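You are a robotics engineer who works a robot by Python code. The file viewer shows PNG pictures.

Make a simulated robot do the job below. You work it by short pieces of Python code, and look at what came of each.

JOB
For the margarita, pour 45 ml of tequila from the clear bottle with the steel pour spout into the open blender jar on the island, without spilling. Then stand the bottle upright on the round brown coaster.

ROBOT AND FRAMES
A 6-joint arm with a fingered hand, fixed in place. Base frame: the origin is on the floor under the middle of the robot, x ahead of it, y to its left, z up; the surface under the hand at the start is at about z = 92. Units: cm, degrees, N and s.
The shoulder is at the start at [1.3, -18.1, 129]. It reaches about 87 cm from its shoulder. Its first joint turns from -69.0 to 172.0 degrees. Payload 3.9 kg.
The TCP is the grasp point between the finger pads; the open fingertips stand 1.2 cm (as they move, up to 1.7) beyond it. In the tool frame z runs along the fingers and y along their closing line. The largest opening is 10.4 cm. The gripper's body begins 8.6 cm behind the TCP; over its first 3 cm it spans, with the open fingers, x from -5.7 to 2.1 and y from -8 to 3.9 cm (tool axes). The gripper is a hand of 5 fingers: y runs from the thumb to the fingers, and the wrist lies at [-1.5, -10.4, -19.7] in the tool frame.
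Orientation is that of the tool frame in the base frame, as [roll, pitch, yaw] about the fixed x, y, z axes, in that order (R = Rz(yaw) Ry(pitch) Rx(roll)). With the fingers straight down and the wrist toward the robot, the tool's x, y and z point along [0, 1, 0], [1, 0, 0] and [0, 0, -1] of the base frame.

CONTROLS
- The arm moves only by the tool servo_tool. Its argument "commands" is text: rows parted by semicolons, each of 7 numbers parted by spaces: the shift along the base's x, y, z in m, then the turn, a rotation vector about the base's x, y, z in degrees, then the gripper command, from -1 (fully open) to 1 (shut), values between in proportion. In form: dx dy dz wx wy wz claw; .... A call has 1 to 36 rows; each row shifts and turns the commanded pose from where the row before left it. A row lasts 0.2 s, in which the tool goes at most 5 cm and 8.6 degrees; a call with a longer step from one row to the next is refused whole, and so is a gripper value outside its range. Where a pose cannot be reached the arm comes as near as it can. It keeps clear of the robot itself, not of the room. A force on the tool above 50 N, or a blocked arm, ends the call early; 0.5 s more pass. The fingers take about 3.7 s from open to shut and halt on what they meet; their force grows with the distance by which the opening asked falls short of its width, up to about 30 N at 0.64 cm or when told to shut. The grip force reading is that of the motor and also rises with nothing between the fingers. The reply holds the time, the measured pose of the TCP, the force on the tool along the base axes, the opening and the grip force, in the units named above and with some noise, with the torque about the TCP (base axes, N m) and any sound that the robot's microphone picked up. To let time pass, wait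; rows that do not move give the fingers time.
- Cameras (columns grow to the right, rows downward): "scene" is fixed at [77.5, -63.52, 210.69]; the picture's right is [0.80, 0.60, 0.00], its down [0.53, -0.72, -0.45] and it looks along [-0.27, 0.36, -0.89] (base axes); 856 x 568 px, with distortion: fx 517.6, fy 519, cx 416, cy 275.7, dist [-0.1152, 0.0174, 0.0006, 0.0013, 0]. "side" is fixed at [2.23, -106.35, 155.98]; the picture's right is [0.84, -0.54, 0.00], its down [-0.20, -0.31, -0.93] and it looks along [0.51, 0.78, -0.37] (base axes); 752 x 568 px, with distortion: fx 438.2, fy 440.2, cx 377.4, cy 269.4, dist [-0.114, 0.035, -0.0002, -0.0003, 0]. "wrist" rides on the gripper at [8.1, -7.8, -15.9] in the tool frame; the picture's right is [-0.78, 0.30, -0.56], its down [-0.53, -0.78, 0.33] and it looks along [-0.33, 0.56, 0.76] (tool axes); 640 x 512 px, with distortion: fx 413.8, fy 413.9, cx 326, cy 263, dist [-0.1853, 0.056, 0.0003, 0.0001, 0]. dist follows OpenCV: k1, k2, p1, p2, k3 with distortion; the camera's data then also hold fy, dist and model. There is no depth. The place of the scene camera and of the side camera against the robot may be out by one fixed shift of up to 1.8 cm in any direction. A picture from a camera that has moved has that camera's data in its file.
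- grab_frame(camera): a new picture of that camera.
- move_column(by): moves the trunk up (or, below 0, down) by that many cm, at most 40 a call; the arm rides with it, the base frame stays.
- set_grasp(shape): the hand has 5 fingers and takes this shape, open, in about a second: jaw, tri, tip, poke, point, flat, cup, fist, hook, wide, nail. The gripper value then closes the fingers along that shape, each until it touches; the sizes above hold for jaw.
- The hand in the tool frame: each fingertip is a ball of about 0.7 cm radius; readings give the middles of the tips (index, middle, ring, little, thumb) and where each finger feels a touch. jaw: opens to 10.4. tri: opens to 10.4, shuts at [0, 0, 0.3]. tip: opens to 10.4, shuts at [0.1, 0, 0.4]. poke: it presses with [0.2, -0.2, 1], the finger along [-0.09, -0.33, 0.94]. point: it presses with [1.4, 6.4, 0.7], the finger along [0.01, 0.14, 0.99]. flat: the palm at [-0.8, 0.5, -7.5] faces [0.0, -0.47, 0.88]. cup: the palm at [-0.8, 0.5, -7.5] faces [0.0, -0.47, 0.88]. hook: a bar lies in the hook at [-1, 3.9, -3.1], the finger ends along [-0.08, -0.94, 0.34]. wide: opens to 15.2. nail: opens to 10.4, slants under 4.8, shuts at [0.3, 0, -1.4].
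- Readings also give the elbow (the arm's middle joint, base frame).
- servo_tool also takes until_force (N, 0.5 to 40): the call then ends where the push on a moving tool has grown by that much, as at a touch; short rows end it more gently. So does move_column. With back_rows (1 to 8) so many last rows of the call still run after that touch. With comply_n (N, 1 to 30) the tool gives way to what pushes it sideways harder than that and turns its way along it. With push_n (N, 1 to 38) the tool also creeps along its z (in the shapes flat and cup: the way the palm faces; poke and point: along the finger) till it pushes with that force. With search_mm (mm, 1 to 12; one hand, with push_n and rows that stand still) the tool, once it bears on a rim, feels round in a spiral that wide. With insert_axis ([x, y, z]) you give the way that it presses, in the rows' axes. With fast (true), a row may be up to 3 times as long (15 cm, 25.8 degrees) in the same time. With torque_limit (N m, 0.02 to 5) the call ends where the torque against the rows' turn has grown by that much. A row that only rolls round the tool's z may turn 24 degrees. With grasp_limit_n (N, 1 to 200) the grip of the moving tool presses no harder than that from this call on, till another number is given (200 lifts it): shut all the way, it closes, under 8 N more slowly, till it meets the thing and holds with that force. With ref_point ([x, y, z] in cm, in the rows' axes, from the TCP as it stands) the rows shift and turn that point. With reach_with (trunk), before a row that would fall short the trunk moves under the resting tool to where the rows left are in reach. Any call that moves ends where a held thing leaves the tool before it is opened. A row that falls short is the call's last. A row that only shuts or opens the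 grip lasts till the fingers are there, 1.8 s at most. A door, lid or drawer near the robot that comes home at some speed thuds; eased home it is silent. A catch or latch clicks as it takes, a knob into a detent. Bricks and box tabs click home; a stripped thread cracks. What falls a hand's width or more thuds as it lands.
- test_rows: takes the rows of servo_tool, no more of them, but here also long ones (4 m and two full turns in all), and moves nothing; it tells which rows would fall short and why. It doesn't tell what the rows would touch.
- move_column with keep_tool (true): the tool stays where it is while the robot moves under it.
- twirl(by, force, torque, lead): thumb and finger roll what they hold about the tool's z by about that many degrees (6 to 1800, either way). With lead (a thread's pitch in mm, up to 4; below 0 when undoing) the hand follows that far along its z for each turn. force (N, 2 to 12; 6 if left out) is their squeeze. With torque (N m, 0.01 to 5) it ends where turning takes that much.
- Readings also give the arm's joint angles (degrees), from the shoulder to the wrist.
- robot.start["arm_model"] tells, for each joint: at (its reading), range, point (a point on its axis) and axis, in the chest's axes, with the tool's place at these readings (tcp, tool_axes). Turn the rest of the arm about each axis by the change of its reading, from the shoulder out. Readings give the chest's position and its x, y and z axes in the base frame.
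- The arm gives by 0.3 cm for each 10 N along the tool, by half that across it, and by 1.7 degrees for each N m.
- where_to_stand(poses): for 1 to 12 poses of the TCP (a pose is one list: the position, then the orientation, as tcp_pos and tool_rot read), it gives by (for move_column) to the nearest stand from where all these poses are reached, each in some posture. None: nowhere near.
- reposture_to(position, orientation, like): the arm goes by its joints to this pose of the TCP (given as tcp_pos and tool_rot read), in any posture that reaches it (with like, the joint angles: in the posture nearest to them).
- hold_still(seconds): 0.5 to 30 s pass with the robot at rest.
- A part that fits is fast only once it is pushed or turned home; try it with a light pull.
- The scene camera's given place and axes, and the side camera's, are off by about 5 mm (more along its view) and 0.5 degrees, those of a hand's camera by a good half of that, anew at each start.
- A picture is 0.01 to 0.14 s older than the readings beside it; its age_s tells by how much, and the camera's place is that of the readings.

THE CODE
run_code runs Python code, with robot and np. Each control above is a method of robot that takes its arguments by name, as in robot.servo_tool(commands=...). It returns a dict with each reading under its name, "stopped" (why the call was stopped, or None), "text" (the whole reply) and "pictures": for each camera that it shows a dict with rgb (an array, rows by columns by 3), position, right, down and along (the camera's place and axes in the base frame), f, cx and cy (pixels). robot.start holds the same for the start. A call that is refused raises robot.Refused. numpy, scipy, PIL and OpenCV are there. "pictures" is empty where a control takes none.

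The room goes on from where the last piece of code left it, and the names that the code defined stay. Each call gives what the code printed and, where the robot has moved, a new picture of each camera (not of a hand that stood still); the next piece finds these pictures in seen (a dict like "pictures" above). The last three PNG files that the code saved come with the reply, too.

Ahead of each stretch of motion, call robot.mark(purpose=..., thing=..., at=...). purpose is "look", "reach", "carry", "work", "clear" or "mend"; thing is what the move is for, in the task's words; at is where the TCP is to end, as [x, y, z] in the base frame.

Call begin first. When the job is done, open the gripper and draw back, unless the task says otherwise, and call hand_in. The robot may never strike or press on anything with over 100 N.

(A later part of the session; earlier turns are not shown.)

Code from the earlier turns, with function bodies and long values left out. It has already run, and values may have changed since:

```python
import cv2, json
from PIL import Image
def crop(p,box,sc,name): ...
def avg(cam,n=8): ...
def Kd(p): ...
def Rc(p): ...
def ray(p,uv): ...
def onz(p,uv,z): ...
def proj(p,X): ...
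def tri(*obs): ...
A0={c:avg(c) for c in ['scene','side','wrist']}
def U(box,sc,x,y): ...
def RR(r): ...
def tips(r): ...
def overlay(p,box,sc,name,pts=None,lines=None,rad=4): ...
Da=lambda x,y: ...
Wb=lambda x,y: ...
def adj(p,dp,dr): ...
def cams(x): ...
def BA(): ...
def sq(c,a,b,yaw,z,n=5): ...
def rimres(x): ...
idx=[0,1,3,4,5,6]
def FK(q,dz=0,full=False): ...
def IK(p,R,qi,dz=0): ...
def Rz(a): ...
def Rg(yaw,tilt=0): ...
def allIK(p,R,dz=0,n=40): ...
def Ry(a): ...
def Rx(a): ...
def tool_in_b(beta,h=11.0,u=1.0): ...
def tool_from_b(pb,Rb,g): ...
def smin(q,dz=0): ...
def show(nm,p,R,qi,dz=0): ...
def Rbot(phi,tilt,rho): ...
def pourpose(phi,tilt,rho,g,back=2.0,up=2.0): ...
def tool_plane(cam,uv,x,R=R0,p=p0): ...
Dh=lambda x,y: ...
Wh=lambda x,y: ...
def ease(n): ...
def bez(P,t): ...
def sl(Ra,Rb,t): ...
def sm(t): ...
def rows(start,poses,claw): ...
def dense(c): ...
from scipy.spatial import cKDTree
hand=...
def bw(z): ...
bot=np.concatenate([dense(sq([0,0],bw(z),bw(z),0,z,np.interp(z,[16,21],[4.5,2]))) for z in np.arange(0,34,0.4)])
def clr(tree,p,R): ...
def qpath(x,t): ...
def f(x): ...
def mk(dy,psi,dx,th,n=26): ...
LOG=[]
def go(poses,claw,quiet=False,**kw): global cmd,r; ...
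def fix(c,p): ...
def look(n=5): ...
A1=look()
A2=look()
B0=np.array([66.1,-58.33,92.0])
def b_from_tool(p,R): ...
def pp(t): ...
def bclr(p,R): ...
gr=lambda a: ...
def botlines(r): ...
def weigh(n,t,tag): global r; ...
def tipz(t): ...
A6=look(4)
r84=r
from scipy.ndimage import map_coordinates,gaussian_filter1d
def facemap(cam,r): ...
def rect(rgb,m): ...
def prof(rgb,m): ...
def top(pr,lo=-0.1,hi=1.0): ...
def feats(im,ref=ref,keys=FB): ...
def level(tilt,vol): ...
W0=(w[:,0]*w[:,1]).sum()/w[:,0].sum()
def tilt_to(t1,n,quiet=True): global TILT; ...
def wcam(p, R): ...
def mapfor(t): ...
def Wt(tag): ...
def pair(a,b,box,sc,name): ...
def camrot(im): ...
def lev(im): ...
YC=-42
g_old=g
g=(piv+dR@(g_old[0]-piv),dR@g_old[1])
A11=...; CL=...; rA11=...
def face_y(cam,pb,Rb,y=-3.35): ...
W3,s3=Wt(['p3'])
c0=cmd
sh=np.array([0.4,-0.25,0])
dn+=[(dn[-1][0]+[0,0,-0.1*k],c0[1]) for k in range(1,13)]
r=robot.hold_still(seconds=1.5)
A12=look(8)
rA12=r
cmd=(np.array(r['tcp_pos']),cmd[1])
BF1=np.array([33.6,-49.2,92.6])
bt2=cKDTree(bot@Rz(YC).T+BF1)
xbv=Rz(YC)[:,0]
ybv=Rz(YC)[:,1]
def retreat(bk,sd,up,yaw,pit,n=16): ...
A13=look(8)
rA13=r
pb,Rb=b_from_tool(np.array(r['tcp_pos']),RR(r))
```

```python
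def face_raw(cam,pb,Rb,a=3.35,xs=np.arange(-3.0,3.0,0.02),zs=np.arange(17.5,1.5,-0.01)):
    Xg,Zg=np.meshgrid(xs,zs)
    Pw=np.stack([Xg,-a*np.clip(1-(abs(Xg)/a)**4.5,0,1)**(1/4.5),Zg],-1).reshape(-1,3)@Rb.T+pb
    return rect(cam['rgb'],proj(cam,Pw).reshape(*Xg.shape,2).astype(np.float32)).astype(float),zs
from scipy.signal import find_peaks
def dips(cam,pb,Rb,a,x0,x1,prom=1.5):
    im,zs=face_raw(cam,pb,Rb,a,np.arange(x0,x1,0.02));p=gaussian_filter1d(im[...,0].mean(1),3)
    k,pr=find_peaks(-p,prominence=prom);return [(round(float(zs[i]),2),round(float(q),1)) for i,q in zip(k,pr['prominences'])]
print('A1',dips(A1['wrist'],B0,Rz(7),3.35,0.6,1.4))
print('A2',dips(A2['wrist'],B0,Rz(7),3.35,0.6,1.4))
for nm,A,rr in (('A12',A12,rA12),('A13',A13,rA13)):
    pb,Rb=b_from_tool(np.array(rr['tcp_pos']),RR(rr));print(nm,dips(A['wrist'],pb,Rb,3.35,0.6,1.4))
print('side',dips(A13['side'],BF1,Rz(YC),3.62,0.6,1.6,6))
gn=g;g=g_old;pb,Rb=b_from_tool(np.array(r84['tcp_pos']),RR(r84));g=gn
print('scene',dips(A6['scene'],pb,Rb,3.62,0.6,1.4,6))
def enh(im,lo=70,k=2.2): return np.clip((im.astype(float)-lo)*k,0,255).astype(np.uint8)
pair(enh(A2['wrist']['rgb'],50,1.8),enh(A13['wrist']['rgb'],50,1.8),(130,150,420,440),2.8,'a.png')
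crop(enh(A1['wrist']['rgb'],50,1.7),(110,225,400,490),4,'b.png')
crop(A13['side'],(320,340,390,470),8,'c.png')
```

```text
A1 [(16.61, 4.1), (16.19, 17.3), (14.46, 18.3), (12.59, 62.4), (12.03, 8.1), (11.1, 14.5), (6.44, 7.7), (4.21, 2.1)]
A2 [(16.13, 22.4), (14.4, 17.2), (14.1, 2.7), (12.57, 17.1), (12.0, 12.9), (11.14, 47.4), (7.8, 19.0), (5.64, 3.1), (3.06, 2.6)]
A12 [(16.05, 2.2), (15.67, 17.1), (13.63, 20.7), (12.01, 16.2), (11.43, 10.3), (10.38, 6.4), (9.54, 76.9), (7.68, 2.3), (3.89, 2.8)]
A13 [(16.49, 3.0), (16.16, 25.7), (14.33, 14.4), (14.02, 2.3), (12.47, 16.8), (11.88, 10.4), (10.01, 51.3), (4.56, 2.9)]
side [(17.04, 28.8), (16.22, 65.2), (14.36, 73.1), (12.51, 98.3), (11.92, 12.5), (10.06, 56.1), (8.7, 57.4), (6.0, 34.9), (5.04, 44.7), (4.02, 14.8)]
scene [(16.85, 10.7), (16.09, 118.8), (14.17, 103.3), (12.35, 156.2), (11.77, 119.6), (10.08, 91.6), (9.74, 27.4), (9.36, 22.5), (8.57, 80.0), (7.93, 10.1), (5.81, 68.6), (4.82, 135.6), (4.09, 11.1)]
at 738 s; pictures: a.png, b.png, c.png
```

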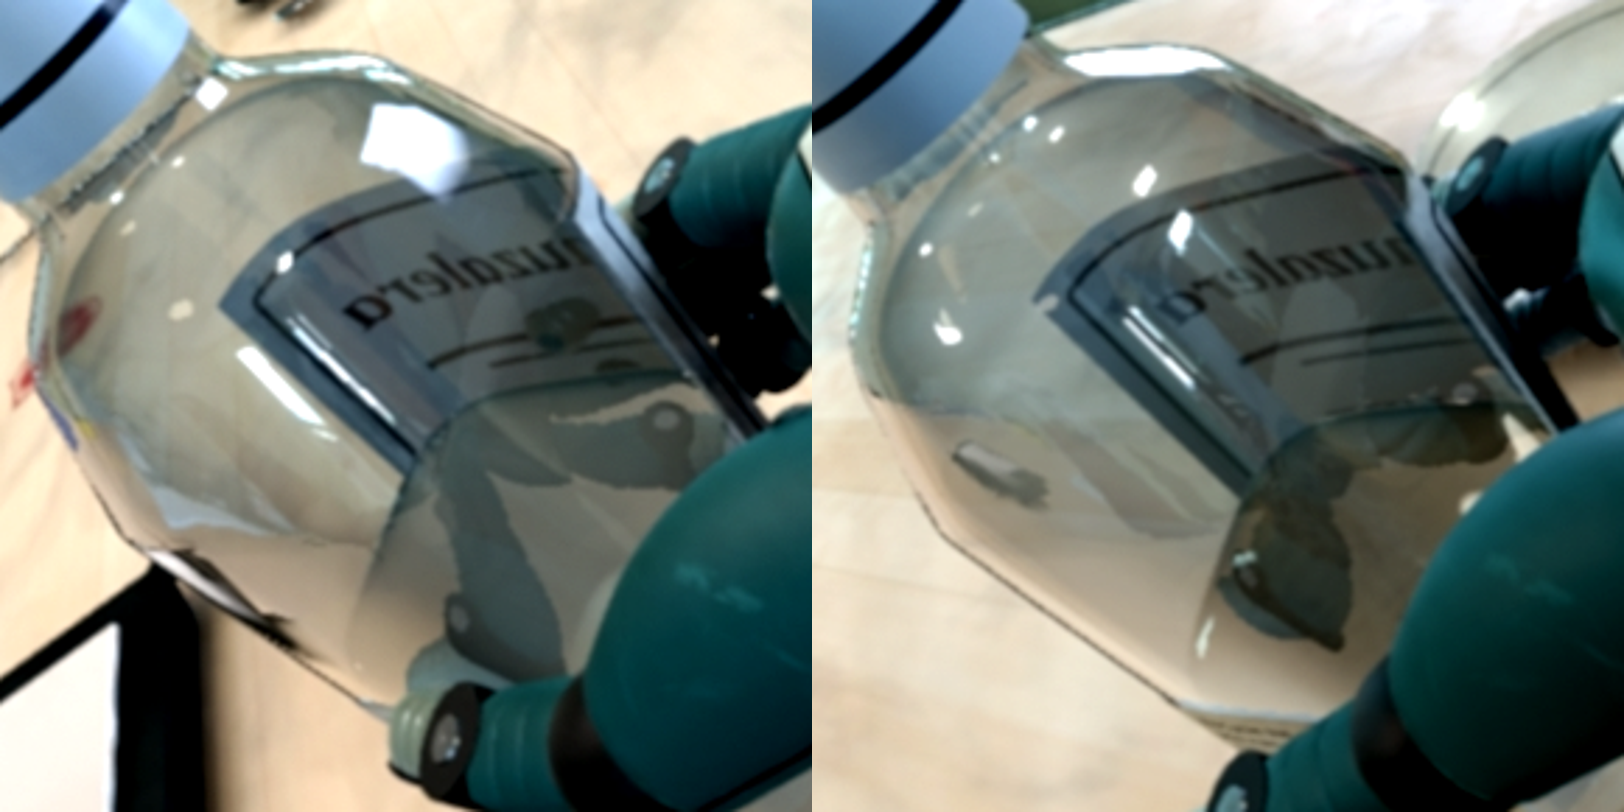

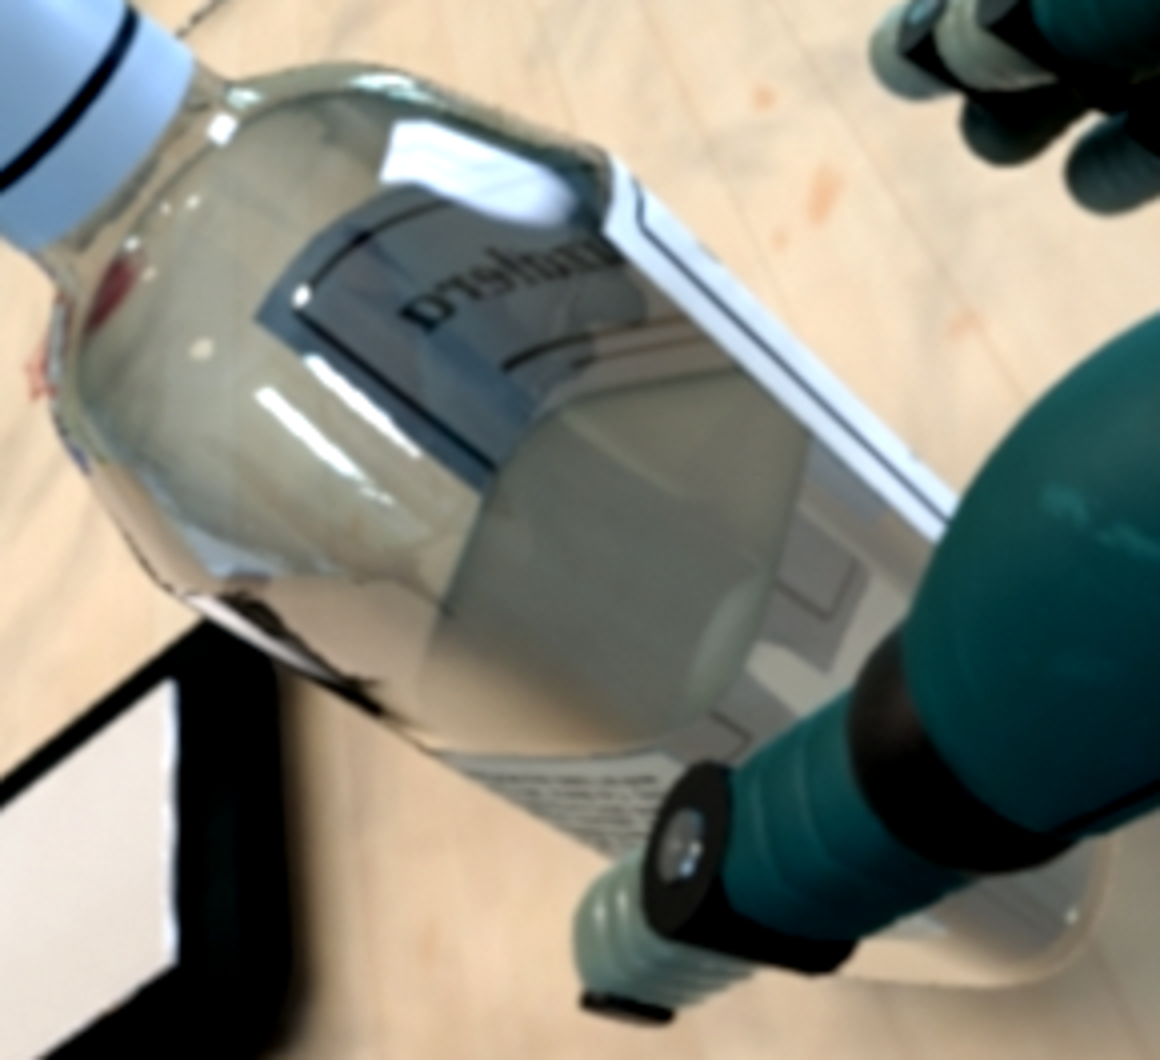

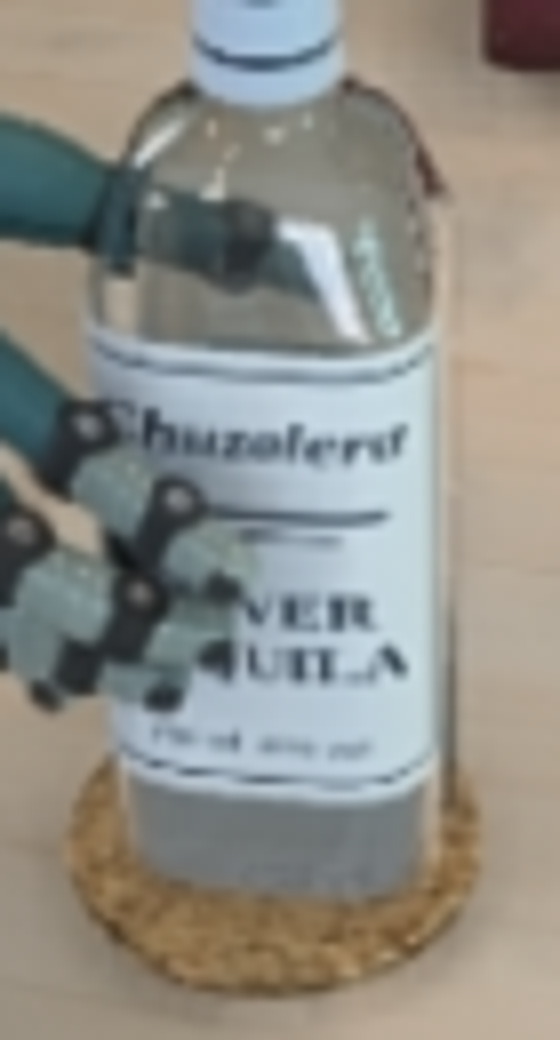

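```python
best=None
for a in [(11,0,9,8,0),(11,0,11,6,0),(12,0,11,8,0),(11,-1,12,4,0),(10,0,8,5,0)]:
    rt=retreat(*a,n=14);q=np.array(r['joint angles']);E=[];ey=[];ss=[]
    for p,R in rt: q,e=IK(p,R,q);E.append(e);ey.append(FK(q,full=True)[2][3][1]);ss.append(smin(q))
    ok=robot.test_rows(commands=rows(cmd,rt,-1))['text'].startswith('every row')
    cl=clr(bt2,*rt[-1]);print(a,rt[-1][0],round(max(E),2),q[idx].round(),'elbow y',round(min(ey)),round(max(ey)),'s %.2f'%max(ss),round(cl,1),ok)
    if ok and max(E)<0.1 and min(ey)>-38 and max(ey)<-24.5 and q[3]<143.5 and (best is None or cl>best[0]): best=(cl,a,rt)
if best:
    print('chosen',best[1]);rt=best[2]
    robot.mark(purpose='clear',thing='tequila bottle on the round brown coaster',at=[round(float(v),1) for v in rt[-1][0]])
    go(rt,-1)
    A14=look(6)
    for c,nm in (('scene','a.png'),('side','b.png')):
        Image.fromarray(np.dstack([gr(A0[c]['rgb']),gr(A14[c]['rgb']),gr(A14[c]['rgb'])])).resize((int(A0[c]['rgb'].shape[1]*1.6),909)).save(nm)
```

```text
(11, 0, 9, 8, 0) [ 25.22 -41.48 113.33] 1.68 [-13.   7. 144. -66. -96. 125.] elbow y -32 -22 s -0.21 7.7 False
(11, 0, 11, 6, 0) [ 25.22 -41.48 115.33] 1.87 [  -5.    6.  144.  -68. -100.  118.] elbow y -32 -22 s -0.21 8.5 False
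(12, 0, 11, 8, 0) [ 24.47 -40.81 115.33] 2.68 [ -7.   2. 144. -71. -95. 118.] elbow y -32 -19 s -0.21 9.2 False
(11, -1, 12, 4, 0) [ 24.55 -42.22 116.33] 2.07 [  -3.   10.  144.  -68. -105.  116.] elbow y -32 -24 s -0.21 9.5 False
(10, 0, 8, 5, 0) [ 25.96 -42.15 112.33] 0.39 [ -13.   11.  144.  -62. -100.  127.] elbow y -32 -24 s -0.21 6.8 False
at 741 s; pictures: scene, wrist, side
```

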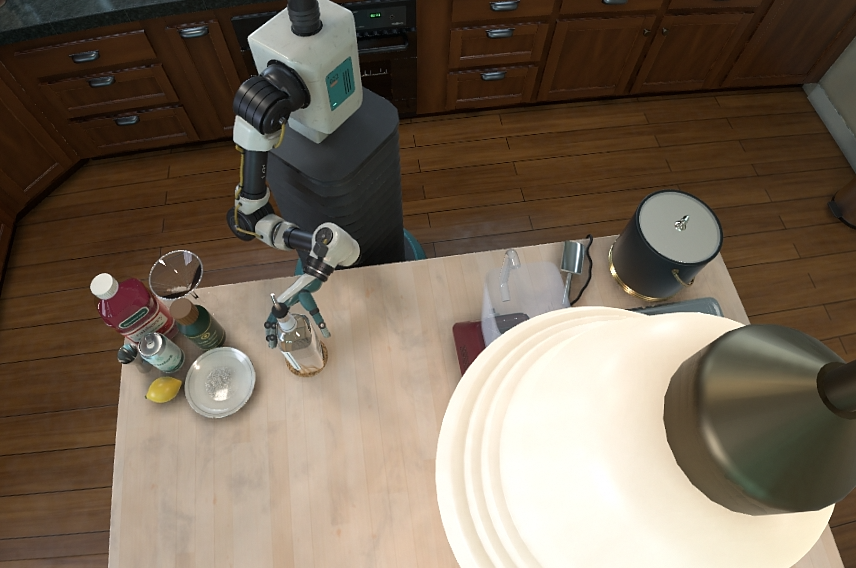

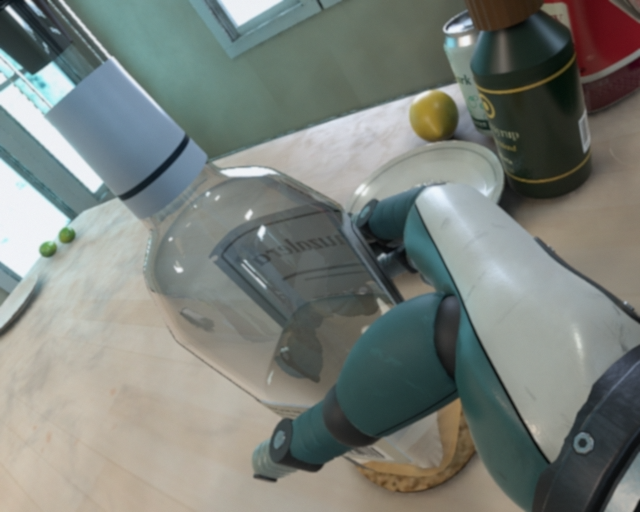

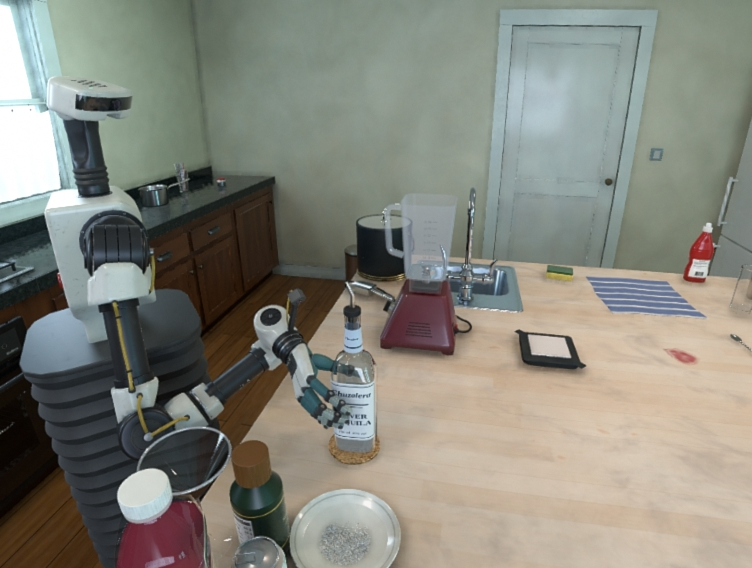

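```python
cands=[]
for a in [(10,-1.5,8,0,12),(11,-2,9,0,18),(11,-2,11,0,22),(12,-3,11,0,24),(10,-1,10,0,18),(9,0,7,0,8)]:
    rt=retreat(*a,n=14);q=np.array(r['joint angles']);E=[];ey=[];q4=[]
    for p,R in rt: q,e=IK(p,R,q);E.append(e);ey.append(FK(q,full=True)[2][3][1]);q4.append(q[3])
    ok=robot.test_rows(commands=rows(cmd,rt,-1))['text'].startswith('every row')
    cls=np.array([clr(bt2,*x) for x in rt]);hp=hand[:,:3]@rt[-1][1].T+rt[-1][0]
    dg=(np.linalg.norm(hp[:,:2]-[11.35,-59.9],axis=1)-hand[:,3]-3.6).min()
    print(a,rt[-1][0],round(max(E),2),q[idx].round(),'elbow y',round(min(ey)),round(max(ey)),cls.round(1),'syrup',round(dg,1),ok)
    if ok and max(E)<0.1 and min(ey)>-38 and max(ey)<-23.5 and max(q4)<142.5 and dg>6 and cls[1:].min()>=cls[0]: cands.append((cls[-1],a,rt))
if cands:
    _,a,rt=max(cands,key=lambda x:x[0]);print('chosen',a)
    robot.mark(purpose='clear',thing='tequila bottle on the round brown coaster',at=[round(float(v),1) for v in rt[-1][0]])
    go(rt,-1)
    A14=look(6)
    for c,nm in (('scene','a.png'),('side','b.png')):
        Image.fromarray(np.dstack([gr(A0[c]['rgb']),gr(A14[c]['rgb']),gr(A14[c]['rgb'])])).resize((int(A0[c]['rgb'].shape[1]*1.6),909)).save(nm)
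    crop(A14['side'],(240,170,500,480),3.3,'c.png')
print([l for t in LOG for l in t.split('\n') if 'sound' in l.lower() or 'heard' in l.lower()])
```

```text
(10, -1.5, 8, 0, 12) [ 24.95 -43.26 112.33] 0.0 [-21.  14. 140. -68. -96. 147.] elbow y -32 -25 [0.2 0.6 1.  1.5 2.1 3.  4.  4.9 5.5 6.1 6.5 6.8 6.9 7. ] syrup 11.1 True
(11, -2, 9, 0, 18) [ 23.88 -42.97 113.33] 0.0 [-25.  15. 140. -72. -93. 155.] elbow y -32 -24 [0.2 0.6 1.  1.6 2.2 3.2 4.4 5.4 6.3 7.  7.5 7.8 8.  8. ] syrup 10.7 True
(11, -2, 11, 0, 22) [ 23.88 -42.97 115.33] 0.0 [-25.  17. 141. -74. -93. 156.] elbow y -32 -25 [0.2 0.6 1.  1.6 2.2 3.2 4.4 5.5 6.6 7.4 8.  8.4 8.6 8.7] syrup 10.7 True
(12, -3, 11, 0, 24) [ 22.46 -43.04 115.33] 0.0 [-29.  19. 142. -75. -94. 161.] elbow y -32 -24 [0.2 0.6 1.  1.6 2.3 3.5 4.9 6.  7.2 8.1 8.7 9.1 9.3 9.4] syrup 9.9 True
(10, -1, 10, 0, 18) [ 25.29 -42.89 114.33] 0.0 [-21.  14. 140. -72. -93. 150.] elbow y -32 -25 [0.2 0.6 1.  1.5 2.1 3.  3.9 5.  5.8 6.6 7.1 7.5 7.7 7.7] syrup 11.6 True
(9, 0, 7, 0, 8) [ 26.7  -42.82 111.33] 0.0 [-16.  11. 138. -68. -95. 141.] elbow y -32 -24 [0.2 0.6 1.  1.5 2.  2.7 3.5 4.1 4.7 5.2 5.7 5.8 6.  6. ] syrup 12.6 True
chosen (12, -3, 11, 0, 24)
time: 748.5
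tcp_pos: [22.72, -42.98, 115.05]
tool_rot: [0.7, -88.8, 137.5]
ft_force: [-0.5, 0.2, 0.4]
moment: [-0.02, 0.0, 0.01]
opening: 9.7
grip_force: 0.1
shape: jaw
fingertips: [[0.6, 5.92, 0.32], [-1.13, 5.97, 0.41], [-2.85, 6.02, 0.03], [-4.27, 5.71, -1.91], [0.05, -6.03, 0.13]]
joint angles: [-29.0, 17.9, 0.0, 141.2, -75.7, -93.0, 161.0]
elbow: [-11.53, -28.16, 99.94]
joints allow a turn about the tool's z of: [10.0, -80.0]
trunk travel left (down, up): [-39.2, 6.5]
chest position: [-2.81, -0.31, 128.9]
chest axes: [[0.9999, 0.0, -0.0113], [0.0, 1.0, 0.0026], [0.0113, -0.0026, 0.9999]]
stopped None pos err [ 0.26  0.06 -0.28] rot err [-0.02 -0.03  0.2 ]
[]
at 754 s; pictures: scene, wrist, side, a.png, b.png, c.png
```

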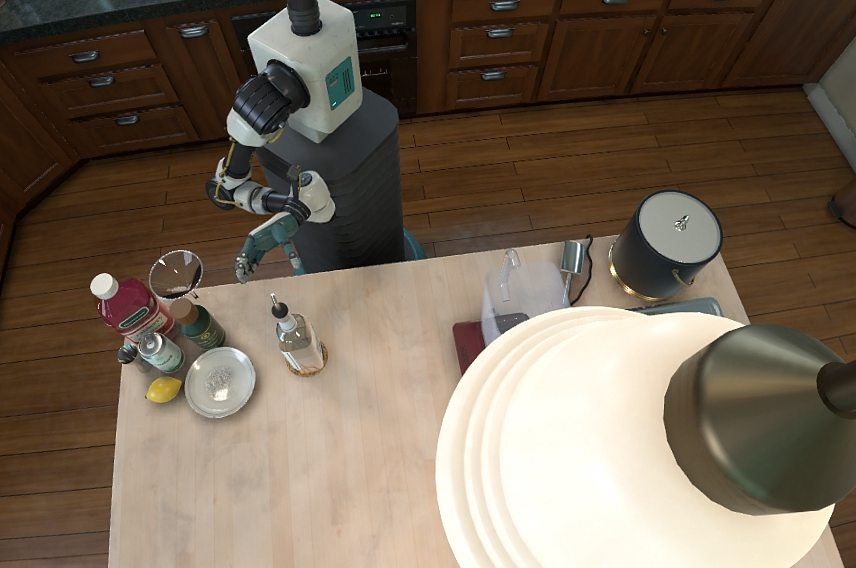

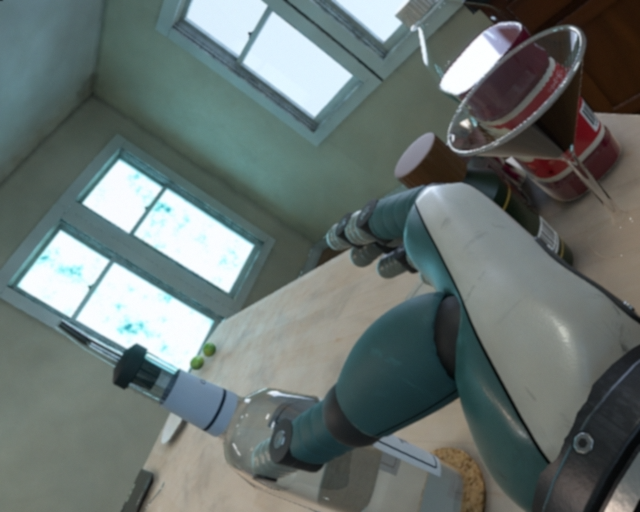

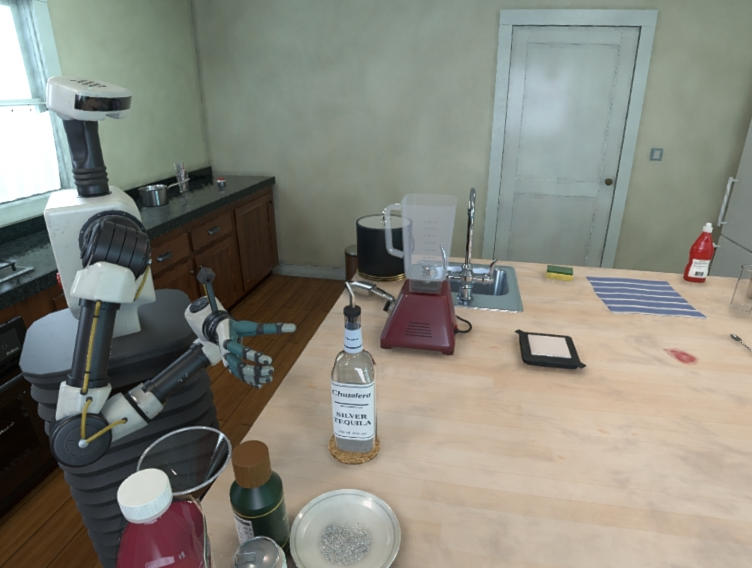

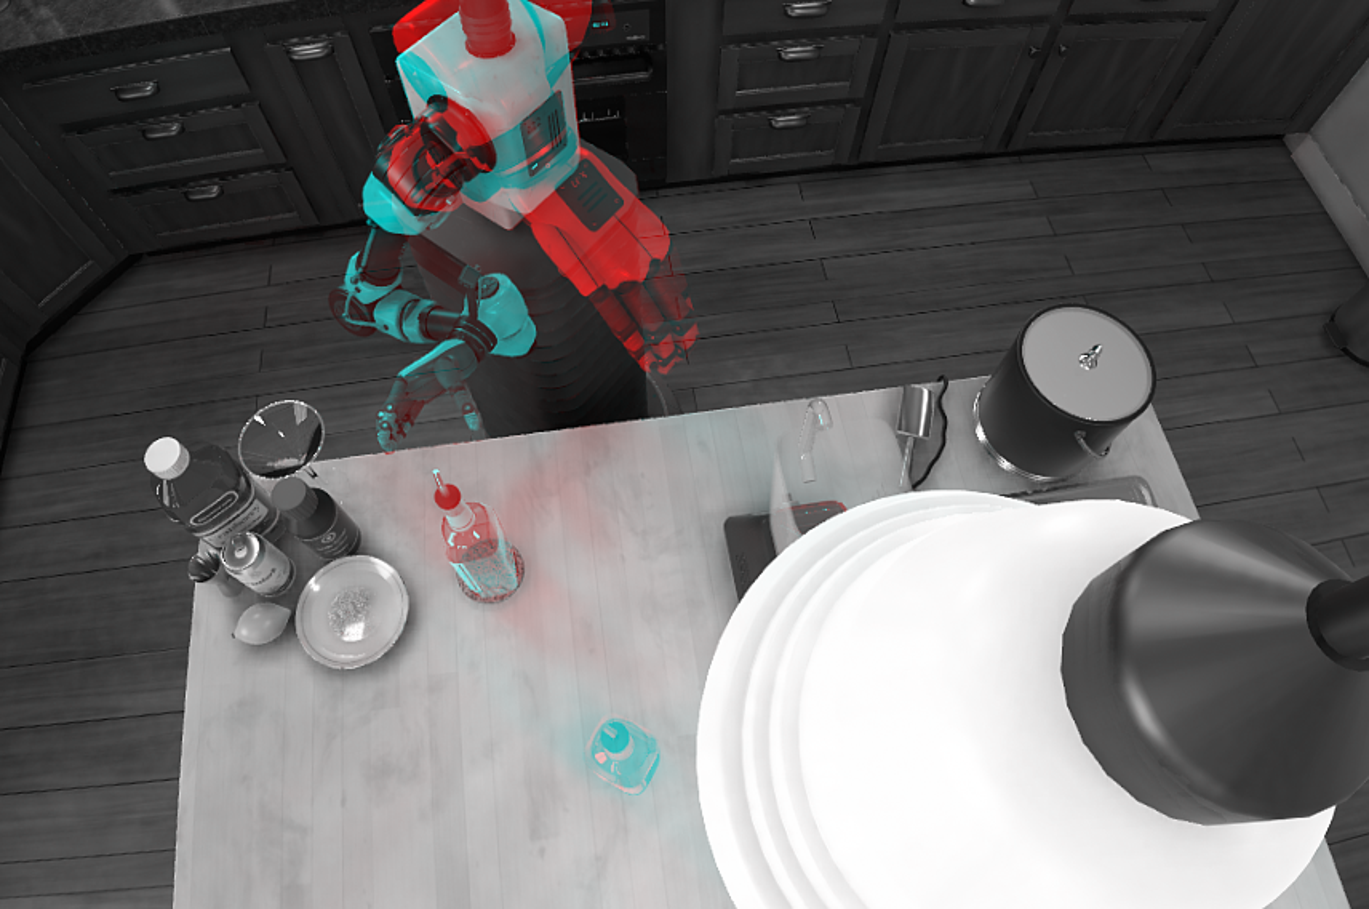

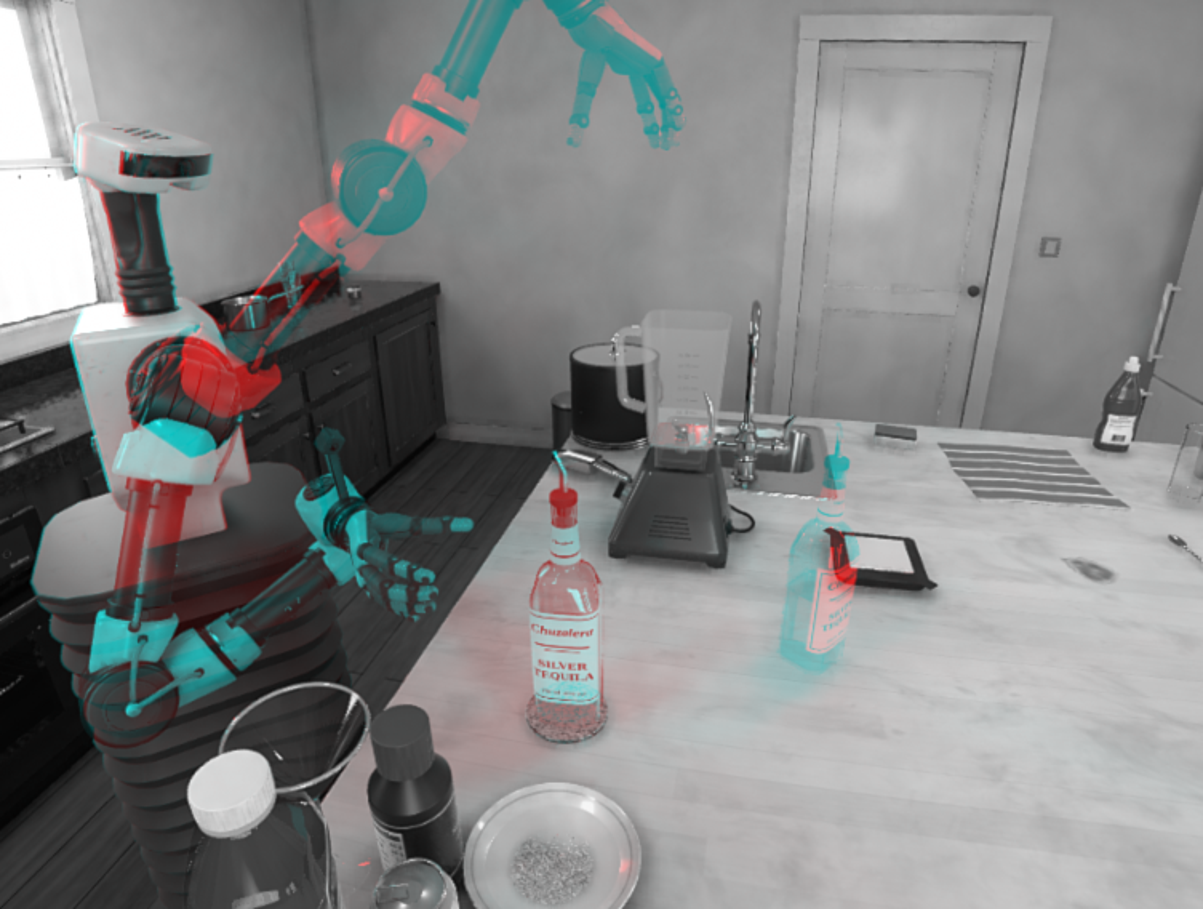

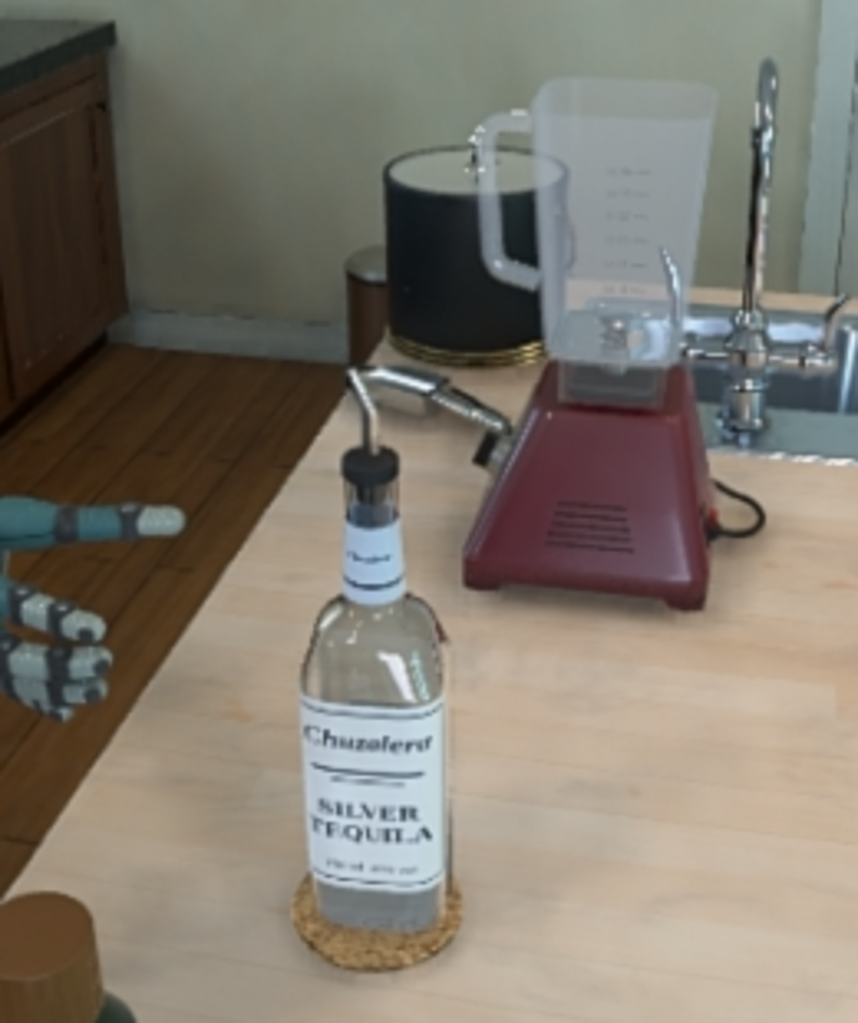

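Request:
hand_in()

```text
Handed in.
```

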